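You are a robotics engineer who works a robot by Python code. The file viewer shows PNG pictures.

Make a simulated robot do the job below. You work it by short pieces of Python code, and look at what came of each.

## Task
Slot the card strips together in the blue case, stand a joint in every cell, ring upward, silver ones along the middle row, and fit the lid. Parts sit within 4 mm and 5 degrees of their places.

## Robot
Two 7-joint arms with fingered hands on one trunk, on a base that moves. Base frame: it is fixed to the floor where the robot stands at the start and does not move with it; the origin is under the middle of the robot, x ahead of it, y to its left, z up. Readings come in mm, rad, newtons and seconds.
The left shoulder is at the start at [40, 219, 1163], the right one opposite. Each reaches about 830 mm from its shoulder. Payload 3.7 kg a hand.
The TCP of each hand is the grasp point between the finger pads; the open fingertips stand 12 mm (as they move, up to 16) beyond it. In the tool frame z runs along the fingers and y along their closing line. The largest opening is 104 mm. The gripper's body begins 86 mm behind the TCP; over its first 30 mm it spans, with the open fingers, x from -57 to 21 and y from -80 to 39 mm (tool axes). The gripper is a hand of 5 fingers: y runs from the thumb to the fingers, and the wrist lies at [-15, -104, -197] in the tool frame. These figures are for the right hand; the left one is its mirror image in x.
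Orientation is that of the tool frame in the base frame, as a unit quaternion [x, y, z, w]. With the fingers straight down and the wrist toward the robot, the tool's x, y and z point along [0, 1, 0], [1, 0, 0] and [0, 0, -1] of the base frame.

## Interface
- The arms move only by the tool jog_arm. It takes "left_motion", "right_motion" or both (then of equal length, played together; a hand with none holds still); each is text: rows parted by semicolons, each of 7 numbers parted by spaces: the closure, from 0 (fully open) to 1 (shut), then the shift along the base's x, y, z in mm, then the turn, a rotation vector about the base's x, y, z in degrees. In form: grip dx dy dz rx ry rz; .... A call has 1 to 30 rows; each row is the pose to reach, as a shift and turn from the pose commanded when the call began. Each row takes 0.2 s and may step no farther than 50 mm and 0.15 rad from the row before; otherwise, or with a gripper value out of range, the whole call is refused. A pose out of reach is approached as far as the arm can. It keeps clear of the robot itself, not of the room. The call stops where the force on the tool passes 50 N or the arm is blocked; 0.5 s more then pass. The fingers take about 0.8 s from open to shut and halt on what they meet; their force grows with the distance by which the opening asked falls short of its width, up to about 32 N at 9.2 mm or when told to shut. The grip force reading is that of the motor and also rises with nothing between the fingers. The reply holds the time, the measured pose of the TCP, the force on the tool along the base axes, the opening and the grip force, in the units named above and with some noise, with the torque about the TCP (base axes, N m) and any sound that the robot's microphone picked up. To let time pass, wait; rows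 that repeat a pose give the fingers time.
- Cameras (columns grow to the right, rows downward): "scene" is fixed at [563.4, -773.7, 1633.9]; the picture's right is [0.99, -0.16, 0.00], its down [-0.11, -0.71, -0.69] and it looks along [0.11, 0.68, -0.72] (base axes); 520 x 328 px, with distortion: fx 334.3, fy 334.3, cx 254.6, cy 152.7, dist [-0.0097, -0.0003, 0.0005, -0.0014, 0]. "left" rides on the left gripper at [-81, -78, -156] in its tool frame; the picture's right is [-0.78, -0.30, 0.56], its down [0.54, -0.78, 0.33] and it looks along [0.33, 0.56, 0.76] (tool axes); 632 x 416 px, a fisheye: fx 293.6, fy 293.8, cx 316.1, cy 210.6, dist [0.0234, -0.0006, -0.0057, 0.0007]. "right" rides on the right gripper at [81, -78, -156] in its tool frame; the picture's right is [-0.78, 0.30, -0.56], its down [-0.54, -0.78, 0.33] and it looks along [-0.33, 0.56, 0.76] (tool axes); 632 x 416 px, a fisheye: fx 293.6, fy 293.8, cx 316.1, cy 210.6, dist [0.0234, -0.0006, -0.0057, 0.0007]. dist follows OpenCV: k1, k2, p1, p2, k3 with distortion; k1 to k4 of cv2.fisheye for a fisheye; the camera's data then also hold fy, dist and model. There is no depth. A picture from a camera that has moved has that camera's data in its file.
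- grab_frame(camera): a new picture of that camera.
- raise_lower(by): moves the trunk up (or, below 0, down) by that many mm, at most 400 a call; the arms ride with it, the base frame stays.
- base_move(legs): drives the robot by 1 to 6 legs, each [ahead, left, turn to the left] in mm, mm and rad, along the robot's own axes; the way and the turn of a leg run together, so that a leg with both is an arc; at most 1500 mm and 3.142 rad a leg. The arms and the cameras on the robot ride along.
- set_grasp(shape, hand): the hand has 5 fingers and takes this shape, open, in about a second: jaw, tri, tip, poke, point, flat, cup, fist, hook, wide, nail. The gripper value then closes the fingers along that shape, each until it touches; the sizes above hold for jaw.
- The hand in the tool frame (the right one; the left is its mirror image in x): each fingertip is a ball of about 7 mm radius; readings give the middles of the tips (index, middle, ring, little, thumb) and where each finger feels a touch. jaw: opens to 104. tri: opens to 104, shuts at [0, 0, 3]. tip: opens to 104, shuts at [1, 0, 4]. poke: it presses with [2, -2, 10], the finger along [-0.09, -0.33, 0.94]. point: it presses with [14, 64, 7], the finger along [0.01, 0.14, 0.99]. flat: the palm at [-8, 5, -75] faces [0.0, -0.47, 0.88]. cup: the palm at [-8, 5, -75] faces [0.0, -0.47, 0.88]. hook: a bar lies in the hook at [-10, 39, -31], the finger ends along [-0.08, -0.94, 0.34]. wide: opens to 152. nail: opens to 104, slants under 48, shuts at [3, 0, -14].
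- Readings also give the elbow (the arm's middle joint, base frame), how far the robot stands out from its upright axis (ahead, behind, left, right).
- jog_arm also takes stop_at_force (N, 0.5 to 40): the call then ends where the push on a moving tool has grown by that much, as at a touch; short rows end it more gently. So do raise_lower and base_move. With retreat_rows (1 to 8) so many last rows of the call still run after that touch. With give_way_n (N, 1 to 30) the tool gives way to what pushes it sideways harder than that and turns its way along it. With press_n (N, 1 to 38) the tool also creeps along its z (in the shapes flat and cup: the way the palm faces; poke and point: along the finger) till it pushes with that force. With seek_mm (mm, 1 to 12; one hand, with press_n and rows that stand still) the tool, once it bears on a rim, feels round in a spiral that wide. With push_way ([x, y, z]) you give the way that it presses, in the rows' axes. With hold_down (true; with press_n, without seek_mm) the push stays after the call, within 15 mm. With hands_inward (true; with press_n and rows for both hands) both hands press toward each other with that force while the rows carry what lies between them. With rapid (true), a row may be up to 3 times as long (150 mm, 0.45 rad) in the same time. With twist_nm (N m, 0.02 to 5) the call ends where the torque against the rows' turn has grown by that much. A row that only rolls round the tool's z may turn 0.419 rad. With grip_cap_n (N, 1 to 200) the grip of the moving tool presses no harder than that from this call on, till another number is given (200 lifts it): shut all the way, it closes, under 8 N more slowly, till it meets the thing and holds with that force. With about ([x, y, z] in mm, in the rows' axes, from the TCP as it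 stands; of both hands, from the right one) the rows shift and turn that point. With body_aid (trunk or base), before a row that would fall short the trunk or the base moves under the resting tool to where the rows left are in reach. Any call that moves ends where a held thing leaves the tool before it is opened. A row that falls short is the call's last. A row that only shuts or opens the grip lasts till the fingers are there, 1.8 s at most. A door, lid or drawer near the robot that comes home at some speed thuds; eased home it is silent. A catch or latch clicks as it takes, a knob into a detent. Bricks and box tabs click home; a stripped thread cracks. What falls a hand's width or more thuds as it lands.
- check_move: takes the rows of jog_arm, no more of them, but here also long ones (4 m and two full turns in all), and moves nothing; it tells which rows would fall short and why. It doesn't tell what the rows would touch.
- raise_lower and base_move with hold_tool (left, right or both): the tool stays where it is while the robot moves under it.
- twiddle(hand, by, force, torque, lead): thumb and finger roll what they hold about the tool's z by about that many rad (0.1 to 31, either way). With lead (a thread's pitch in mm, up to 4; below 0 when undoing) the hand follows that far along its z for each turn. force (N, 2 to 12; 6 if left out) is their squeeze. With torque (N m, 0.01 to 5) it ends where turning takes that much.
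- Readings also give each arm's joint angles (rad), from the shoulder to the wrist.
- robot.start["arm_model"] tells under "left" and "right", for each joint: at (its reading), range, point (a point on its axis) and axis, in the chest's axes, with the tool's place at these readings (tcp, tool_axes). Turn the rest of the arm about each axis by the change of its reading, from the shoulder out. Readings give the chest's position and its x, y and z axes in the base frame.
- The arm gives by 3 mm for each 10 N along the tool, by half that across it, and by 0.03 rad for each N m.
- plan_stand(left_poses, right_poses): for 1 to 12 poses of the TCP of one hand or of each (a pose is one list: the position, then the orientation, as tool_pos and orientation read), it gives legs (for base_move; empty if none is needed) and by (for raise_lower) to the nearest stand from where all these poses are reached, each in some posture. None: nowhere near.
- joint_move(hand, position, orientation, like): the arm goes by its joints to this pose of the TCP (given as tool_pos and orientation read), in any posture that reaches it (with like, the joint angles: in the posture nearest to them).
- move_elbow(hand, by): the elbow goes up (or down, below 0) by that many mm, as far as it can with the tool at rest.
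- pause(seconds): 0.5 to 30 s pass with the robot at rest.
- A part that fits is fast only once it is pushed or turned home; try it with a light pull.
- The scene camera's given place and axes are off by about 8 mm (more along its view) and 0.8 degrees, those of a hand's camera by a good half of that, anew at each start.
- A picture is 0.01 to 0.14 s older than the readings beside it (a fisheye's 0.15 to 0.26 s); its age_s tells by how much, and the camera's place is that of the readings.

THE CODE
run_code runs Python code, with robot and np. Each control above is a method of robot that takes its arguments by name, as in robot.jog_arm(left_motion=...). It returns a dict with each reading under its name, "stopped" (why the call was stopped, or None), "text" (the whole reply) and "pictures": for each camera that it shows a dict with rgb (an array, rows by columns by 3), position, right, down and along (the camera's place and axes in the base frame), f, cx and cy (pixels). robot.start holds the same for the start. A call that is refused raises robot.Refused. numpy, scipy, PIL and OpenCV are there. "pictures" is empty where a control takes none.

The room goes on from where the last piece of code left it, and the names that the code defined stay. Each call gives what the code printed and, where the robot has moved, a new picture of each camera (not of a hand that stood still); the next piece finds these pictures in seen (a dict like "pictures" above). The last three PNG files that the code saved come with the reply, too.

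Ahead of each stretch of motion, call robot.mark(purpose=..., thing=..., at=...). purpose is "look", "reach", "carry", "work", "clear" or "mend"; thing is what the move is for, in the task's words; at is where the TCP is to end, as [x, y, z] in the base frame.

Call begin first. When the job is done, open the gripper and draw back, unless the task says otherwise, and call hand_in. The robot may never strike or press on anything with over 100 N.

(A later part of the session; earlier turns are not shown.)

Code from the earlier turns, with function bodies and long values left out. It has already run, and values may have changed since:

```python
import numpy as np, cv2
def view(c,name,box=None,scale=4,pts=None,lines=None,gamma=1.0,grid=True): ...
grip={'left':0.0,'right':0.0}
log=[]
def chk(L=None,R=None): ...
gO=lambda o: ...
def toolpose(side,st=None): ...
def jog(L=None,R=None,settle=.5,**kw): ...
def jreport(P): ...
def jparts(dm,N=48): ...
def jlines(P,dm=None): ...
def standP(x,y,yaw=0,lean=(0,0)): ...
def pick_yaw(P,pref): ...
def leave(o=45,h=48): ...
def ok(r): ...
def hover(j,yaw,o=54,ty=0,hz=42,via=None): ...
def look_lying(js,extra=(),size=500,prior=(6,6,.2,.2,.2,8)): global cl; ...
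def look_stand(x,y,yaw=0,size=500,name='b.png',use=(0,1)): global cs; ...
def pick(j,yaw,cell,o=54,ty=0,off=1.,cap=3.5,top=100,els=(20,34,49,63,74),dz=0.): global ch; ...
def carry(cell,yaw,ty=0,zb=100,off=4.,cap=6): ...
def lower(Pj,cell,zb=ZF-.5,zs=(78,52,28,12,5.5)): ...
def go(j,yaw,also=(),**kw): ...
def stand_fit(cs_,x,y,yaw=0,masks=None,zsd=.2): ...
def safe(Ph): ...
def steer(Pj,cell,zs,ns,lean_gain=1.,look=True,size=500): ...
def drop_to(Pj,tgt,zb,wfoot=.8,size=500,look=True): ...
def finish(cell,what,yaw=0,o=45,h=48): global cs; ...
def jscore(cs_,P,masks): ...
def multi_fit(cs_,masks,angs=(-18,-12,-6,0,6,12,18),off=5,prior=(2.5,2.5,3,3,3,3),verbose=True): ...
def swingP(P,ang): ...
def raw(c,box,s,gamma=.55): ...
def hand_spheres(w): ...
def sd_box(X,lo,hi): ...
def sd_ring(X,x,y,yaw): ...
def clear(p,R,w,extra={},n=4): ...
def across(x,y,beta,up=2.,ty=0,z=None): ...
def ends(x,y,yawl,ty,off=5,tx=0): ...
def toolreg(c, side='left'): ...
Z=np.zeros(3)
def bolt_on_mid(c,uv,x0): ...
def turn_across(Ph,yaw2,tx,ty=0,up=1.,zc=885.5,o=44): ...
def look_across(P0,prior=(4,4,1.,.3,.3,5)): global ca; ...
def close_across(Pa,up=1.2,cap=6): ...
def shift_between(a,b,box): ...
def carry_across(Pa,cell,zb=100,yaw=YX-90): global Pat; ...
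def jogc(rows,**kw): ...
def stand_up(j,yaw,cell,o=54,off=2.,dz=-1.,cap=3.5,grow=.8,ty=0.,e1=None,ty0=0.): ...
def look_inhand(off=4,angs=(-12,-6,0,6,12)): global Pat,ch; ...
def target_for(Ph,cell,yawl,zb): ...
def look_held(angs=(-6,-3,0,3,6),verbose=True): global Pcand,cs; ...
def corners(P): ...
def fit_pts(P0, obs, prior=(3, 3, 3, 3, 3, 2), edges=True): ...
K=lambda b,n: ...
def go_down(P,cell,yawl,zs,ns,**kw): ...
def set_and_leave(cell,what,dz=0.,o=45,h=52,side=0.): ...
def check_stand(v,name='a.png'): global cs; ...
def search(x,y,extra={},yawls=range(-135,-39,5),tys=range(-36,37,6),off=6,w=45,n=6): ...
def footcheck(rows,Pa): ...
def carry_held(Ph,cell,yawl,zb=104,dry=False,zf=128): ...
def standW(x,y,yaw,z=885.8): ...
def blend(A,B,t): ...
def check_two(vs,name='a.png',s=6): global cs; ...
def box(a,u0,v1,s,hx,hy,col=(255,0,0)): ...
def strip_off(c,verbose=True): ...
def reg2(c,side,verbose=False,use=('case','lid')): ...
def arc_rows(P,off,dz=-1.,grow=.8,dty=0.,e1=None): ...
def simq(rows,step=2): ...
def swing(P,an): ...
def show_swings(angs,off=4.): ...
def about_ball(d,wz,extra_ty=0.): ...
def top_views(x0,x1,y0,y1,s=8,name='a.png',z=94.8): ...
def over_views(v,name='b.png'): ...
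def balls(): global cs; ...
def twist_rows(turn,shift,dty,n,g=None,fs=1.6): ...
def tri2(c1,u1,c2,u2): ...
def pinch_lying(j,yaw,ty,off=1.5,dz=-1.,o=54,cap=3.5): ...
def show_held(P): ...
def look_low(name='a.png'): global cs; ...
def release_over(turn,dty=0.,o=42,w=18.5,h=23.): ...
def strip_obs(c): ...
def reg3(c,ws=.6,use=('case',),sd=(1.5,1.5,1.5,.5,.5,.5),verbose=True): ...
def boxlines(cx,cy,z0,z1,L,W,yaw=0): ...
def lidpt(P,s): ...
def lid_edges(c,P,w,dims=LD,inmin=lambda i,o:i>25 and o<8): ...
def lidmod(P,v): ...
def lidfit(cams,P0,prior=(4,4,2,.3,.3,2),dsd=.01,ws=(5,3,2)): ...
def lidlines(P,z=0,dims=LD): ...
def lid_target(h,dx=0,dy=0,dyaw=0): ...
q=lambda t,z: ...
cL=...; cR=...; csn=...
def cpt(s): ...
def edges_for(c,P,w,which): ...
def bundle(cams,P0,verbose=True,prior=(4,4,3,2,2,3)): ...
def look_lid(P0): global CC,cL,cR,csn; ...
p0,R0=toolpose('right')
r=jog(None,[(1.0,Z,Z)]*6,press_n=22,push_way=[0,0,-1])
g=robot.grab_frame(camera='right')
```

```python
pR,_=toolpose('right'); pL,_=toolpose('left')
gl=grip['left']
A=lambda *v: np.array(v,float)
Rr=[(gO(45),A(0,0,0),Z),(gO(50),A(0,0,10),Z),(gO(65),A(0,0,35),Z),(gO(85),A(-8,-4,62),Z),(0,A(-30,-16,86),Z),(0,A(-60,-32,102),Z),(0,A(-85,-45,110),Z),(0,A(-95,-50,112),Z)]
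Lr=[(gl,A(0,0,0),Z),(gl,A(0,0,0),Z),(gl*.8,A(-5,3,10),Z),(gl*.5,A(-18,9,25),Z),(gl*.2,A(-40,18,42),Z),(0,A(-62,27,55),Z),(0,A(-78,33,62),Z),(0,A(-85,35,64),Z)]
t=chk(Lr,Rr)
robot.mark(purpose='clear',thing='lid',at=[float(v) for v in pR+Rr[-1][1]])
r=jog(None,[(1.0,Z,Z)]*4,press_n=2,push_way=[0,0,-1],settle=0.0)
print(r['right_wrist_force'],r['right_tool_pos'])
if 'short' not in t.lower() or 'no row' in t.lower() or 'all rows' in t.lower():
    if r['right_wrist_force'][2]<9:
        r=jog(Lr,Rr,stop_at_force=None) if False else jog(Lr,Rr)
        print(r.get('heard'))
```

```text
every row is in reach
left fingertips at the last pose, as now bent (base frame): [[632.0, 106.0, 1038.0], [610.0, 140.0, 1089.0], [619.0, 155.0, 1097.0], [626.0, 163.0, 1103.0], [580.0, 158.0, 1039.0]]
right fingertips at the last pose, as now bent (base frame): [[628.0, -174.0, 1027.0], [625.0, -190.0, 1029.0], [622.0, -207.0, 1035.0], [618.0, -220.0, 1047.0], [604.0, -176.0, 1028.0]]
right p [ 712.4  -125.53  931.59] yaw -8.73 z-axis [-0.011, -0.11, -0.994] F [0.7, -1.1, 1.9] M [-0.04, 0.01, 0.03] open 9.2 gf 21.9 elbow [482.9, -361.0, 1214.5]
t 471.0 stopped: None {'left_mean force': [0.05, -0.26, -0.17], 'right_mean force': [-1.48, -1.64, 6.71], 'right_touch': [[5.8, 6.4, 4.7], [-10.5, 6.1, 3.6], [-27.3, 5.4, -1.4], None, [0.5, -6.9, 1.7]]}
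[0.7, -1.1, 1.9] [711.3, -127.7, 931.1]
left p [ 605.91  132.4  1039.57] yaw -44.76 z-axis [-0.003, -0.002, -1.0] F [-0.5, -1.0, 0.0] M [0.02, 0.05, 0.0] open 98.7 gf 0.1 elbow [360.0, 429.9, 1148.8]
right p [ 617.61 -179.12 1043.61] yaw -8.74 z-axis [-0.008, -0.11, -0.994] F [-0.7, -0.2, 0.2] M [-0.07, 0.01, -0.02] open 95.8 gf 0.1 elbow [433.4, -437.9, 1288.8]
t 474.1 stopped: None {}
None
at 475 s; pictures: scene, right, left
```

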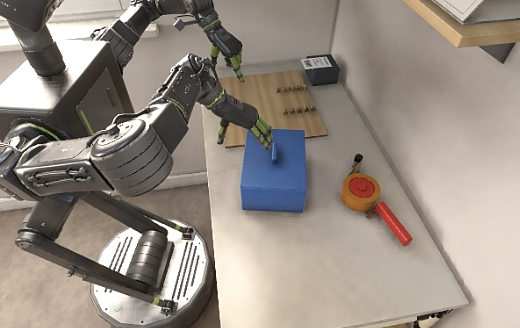

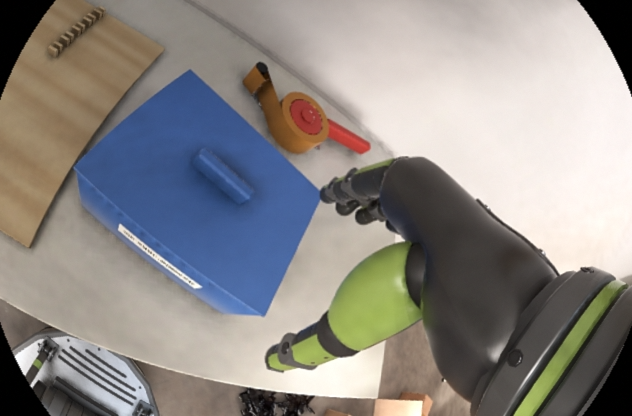

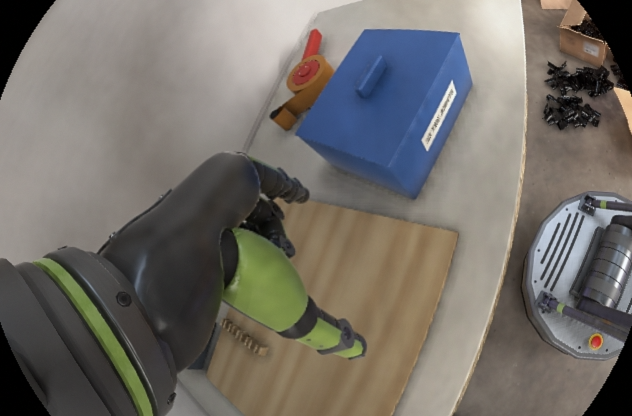

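```python
try:
    Pb=look_lid(lid_target(0))
except Exception as e:
    print('fit',e)
view(cL,'a.png',(280,15,490,210),5,gamma=.7,grid=False)
view(cR,'b.png',(60,55,335,330),4,gamma=.7,grid=False)
view(csn,'c.png',(190,40,430,260),5,gamma=.8,grid=False)
```

```text
('left', 'lid', 1) 26 0.01 0.15
   ('left', 'lid', 2) 26 -0.01 0.16
   ('left', 'case', ('bot', -1, 0)) 26 0.0 0.06
   ('left', 'case', ('vert', -1, -1)) 12 -0.04 0.1
   ('left', 'case', ('vert', 1, 1)) 9 -0.01 0.15
   ('right', 'lid', 1) 25 0.0 0.15
   ('right', 'lid', 2) 26 -0.01 0.11
   ('right', 'lid', 3) 26 0.01 0.08
   ('scene', 'lid', 0) 26 0.04 0.07
   ('scene', 'lid', 2) 26 0.07 0.05
   ('scene', 'lid', 3) 15 0.02 0.06
   ('scene', 'case', ('bot', 0, -1)) 26 0.03 0.09
   ('scene', 'case', ('vert', -1, -1)) 12 -0.09 0.13
   ('scene', 'case', ('vert', 1, -1)) 12 -0.15 0.08
[ 0.57  0.58  0.78  0.14 -0.07 -0.05  0.49  0.93 -0.77 -0.07 -0.25  0.01 -0.19  0.24 -0.44 -0.    0.    0.02]
lid in case frame [  0.2   0.7 112.1] rot [0.2  0.32 0.06] sd [0.54 0.91 0.77 0.28 0.32 0.21]
at 479 s; pictures: a.png, b.png, c.png
```

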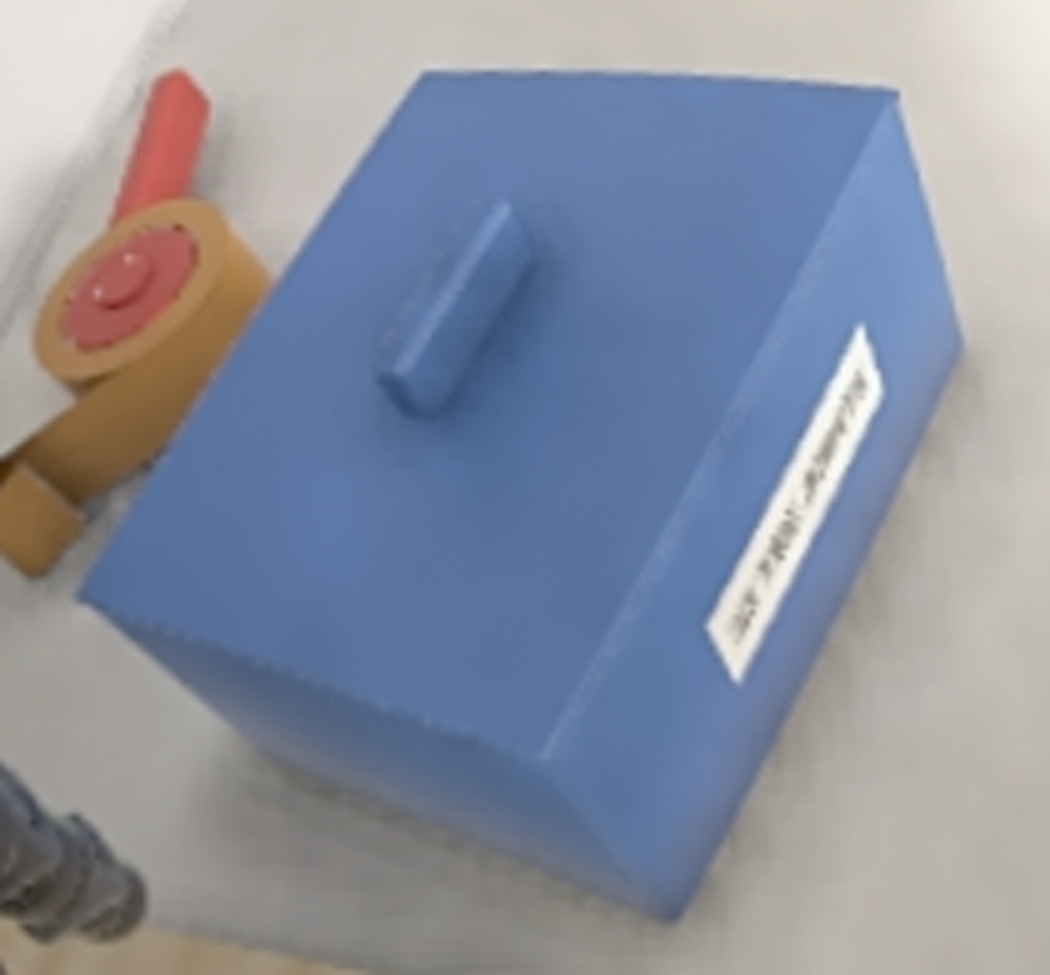

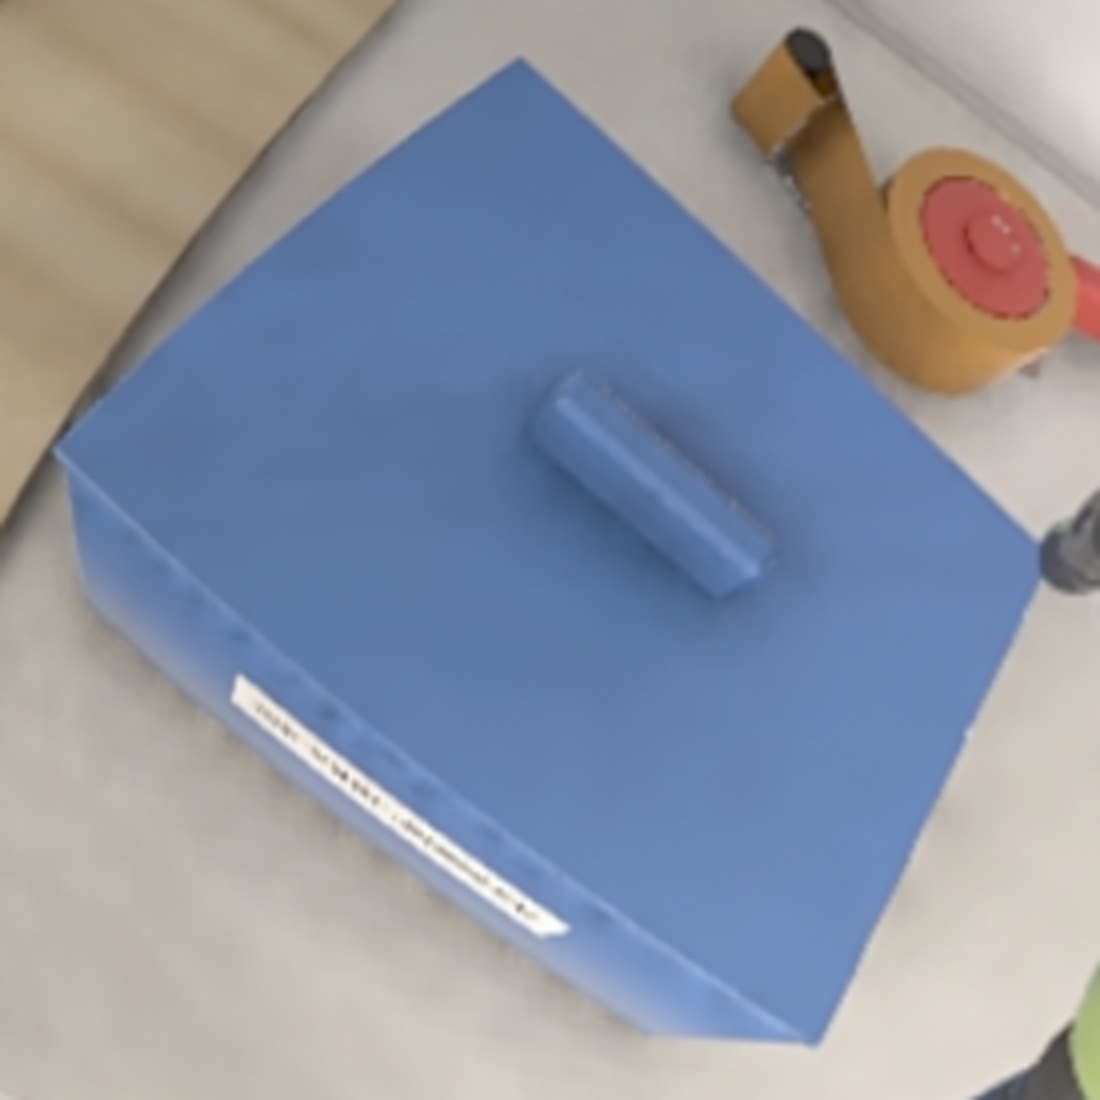

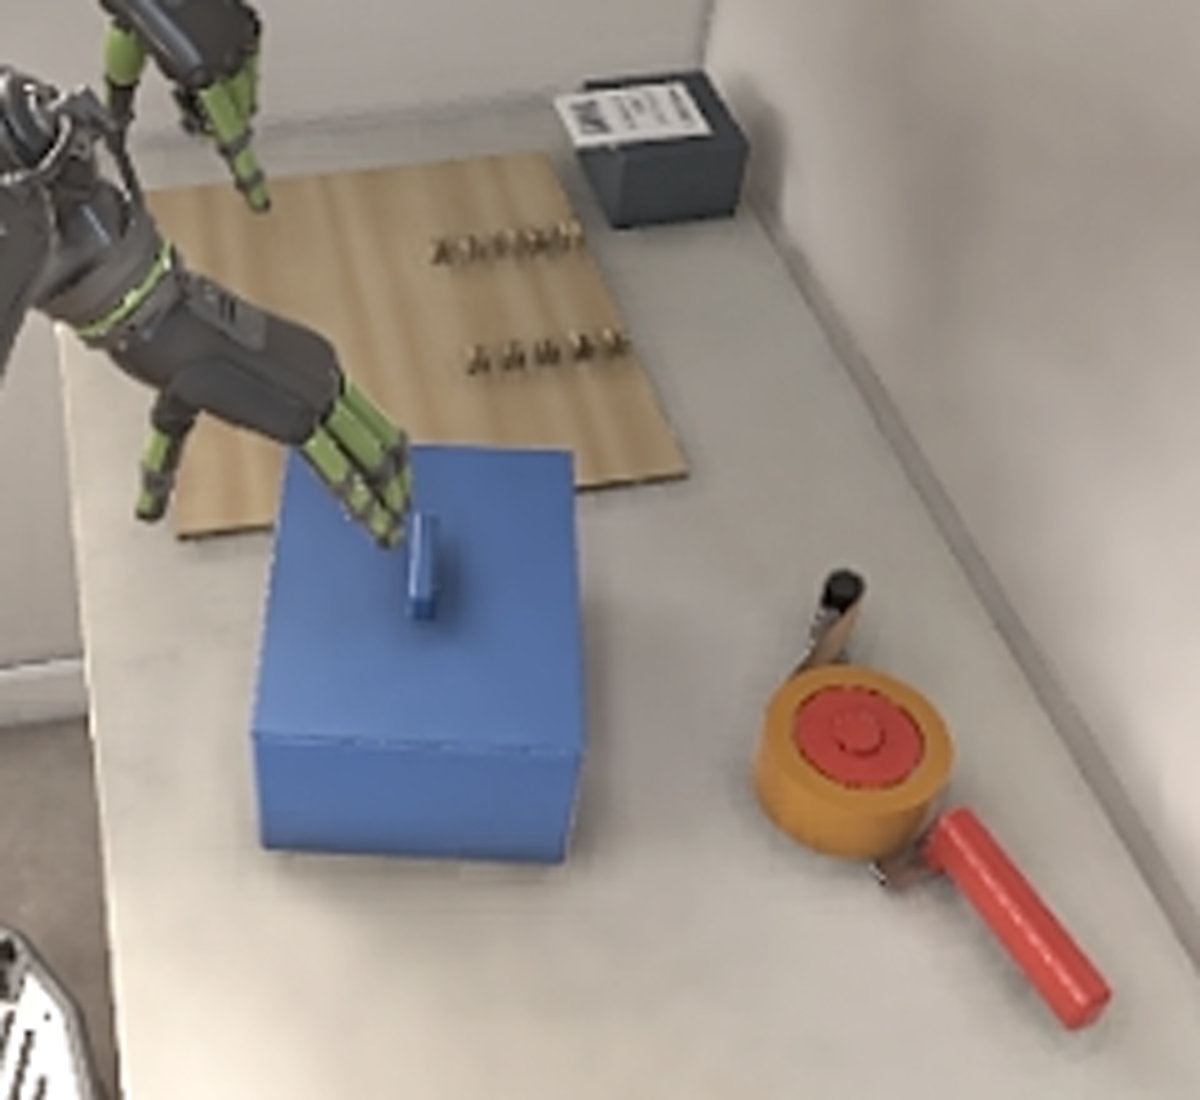

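Request:
hand_in()

```text
Handed in.
```

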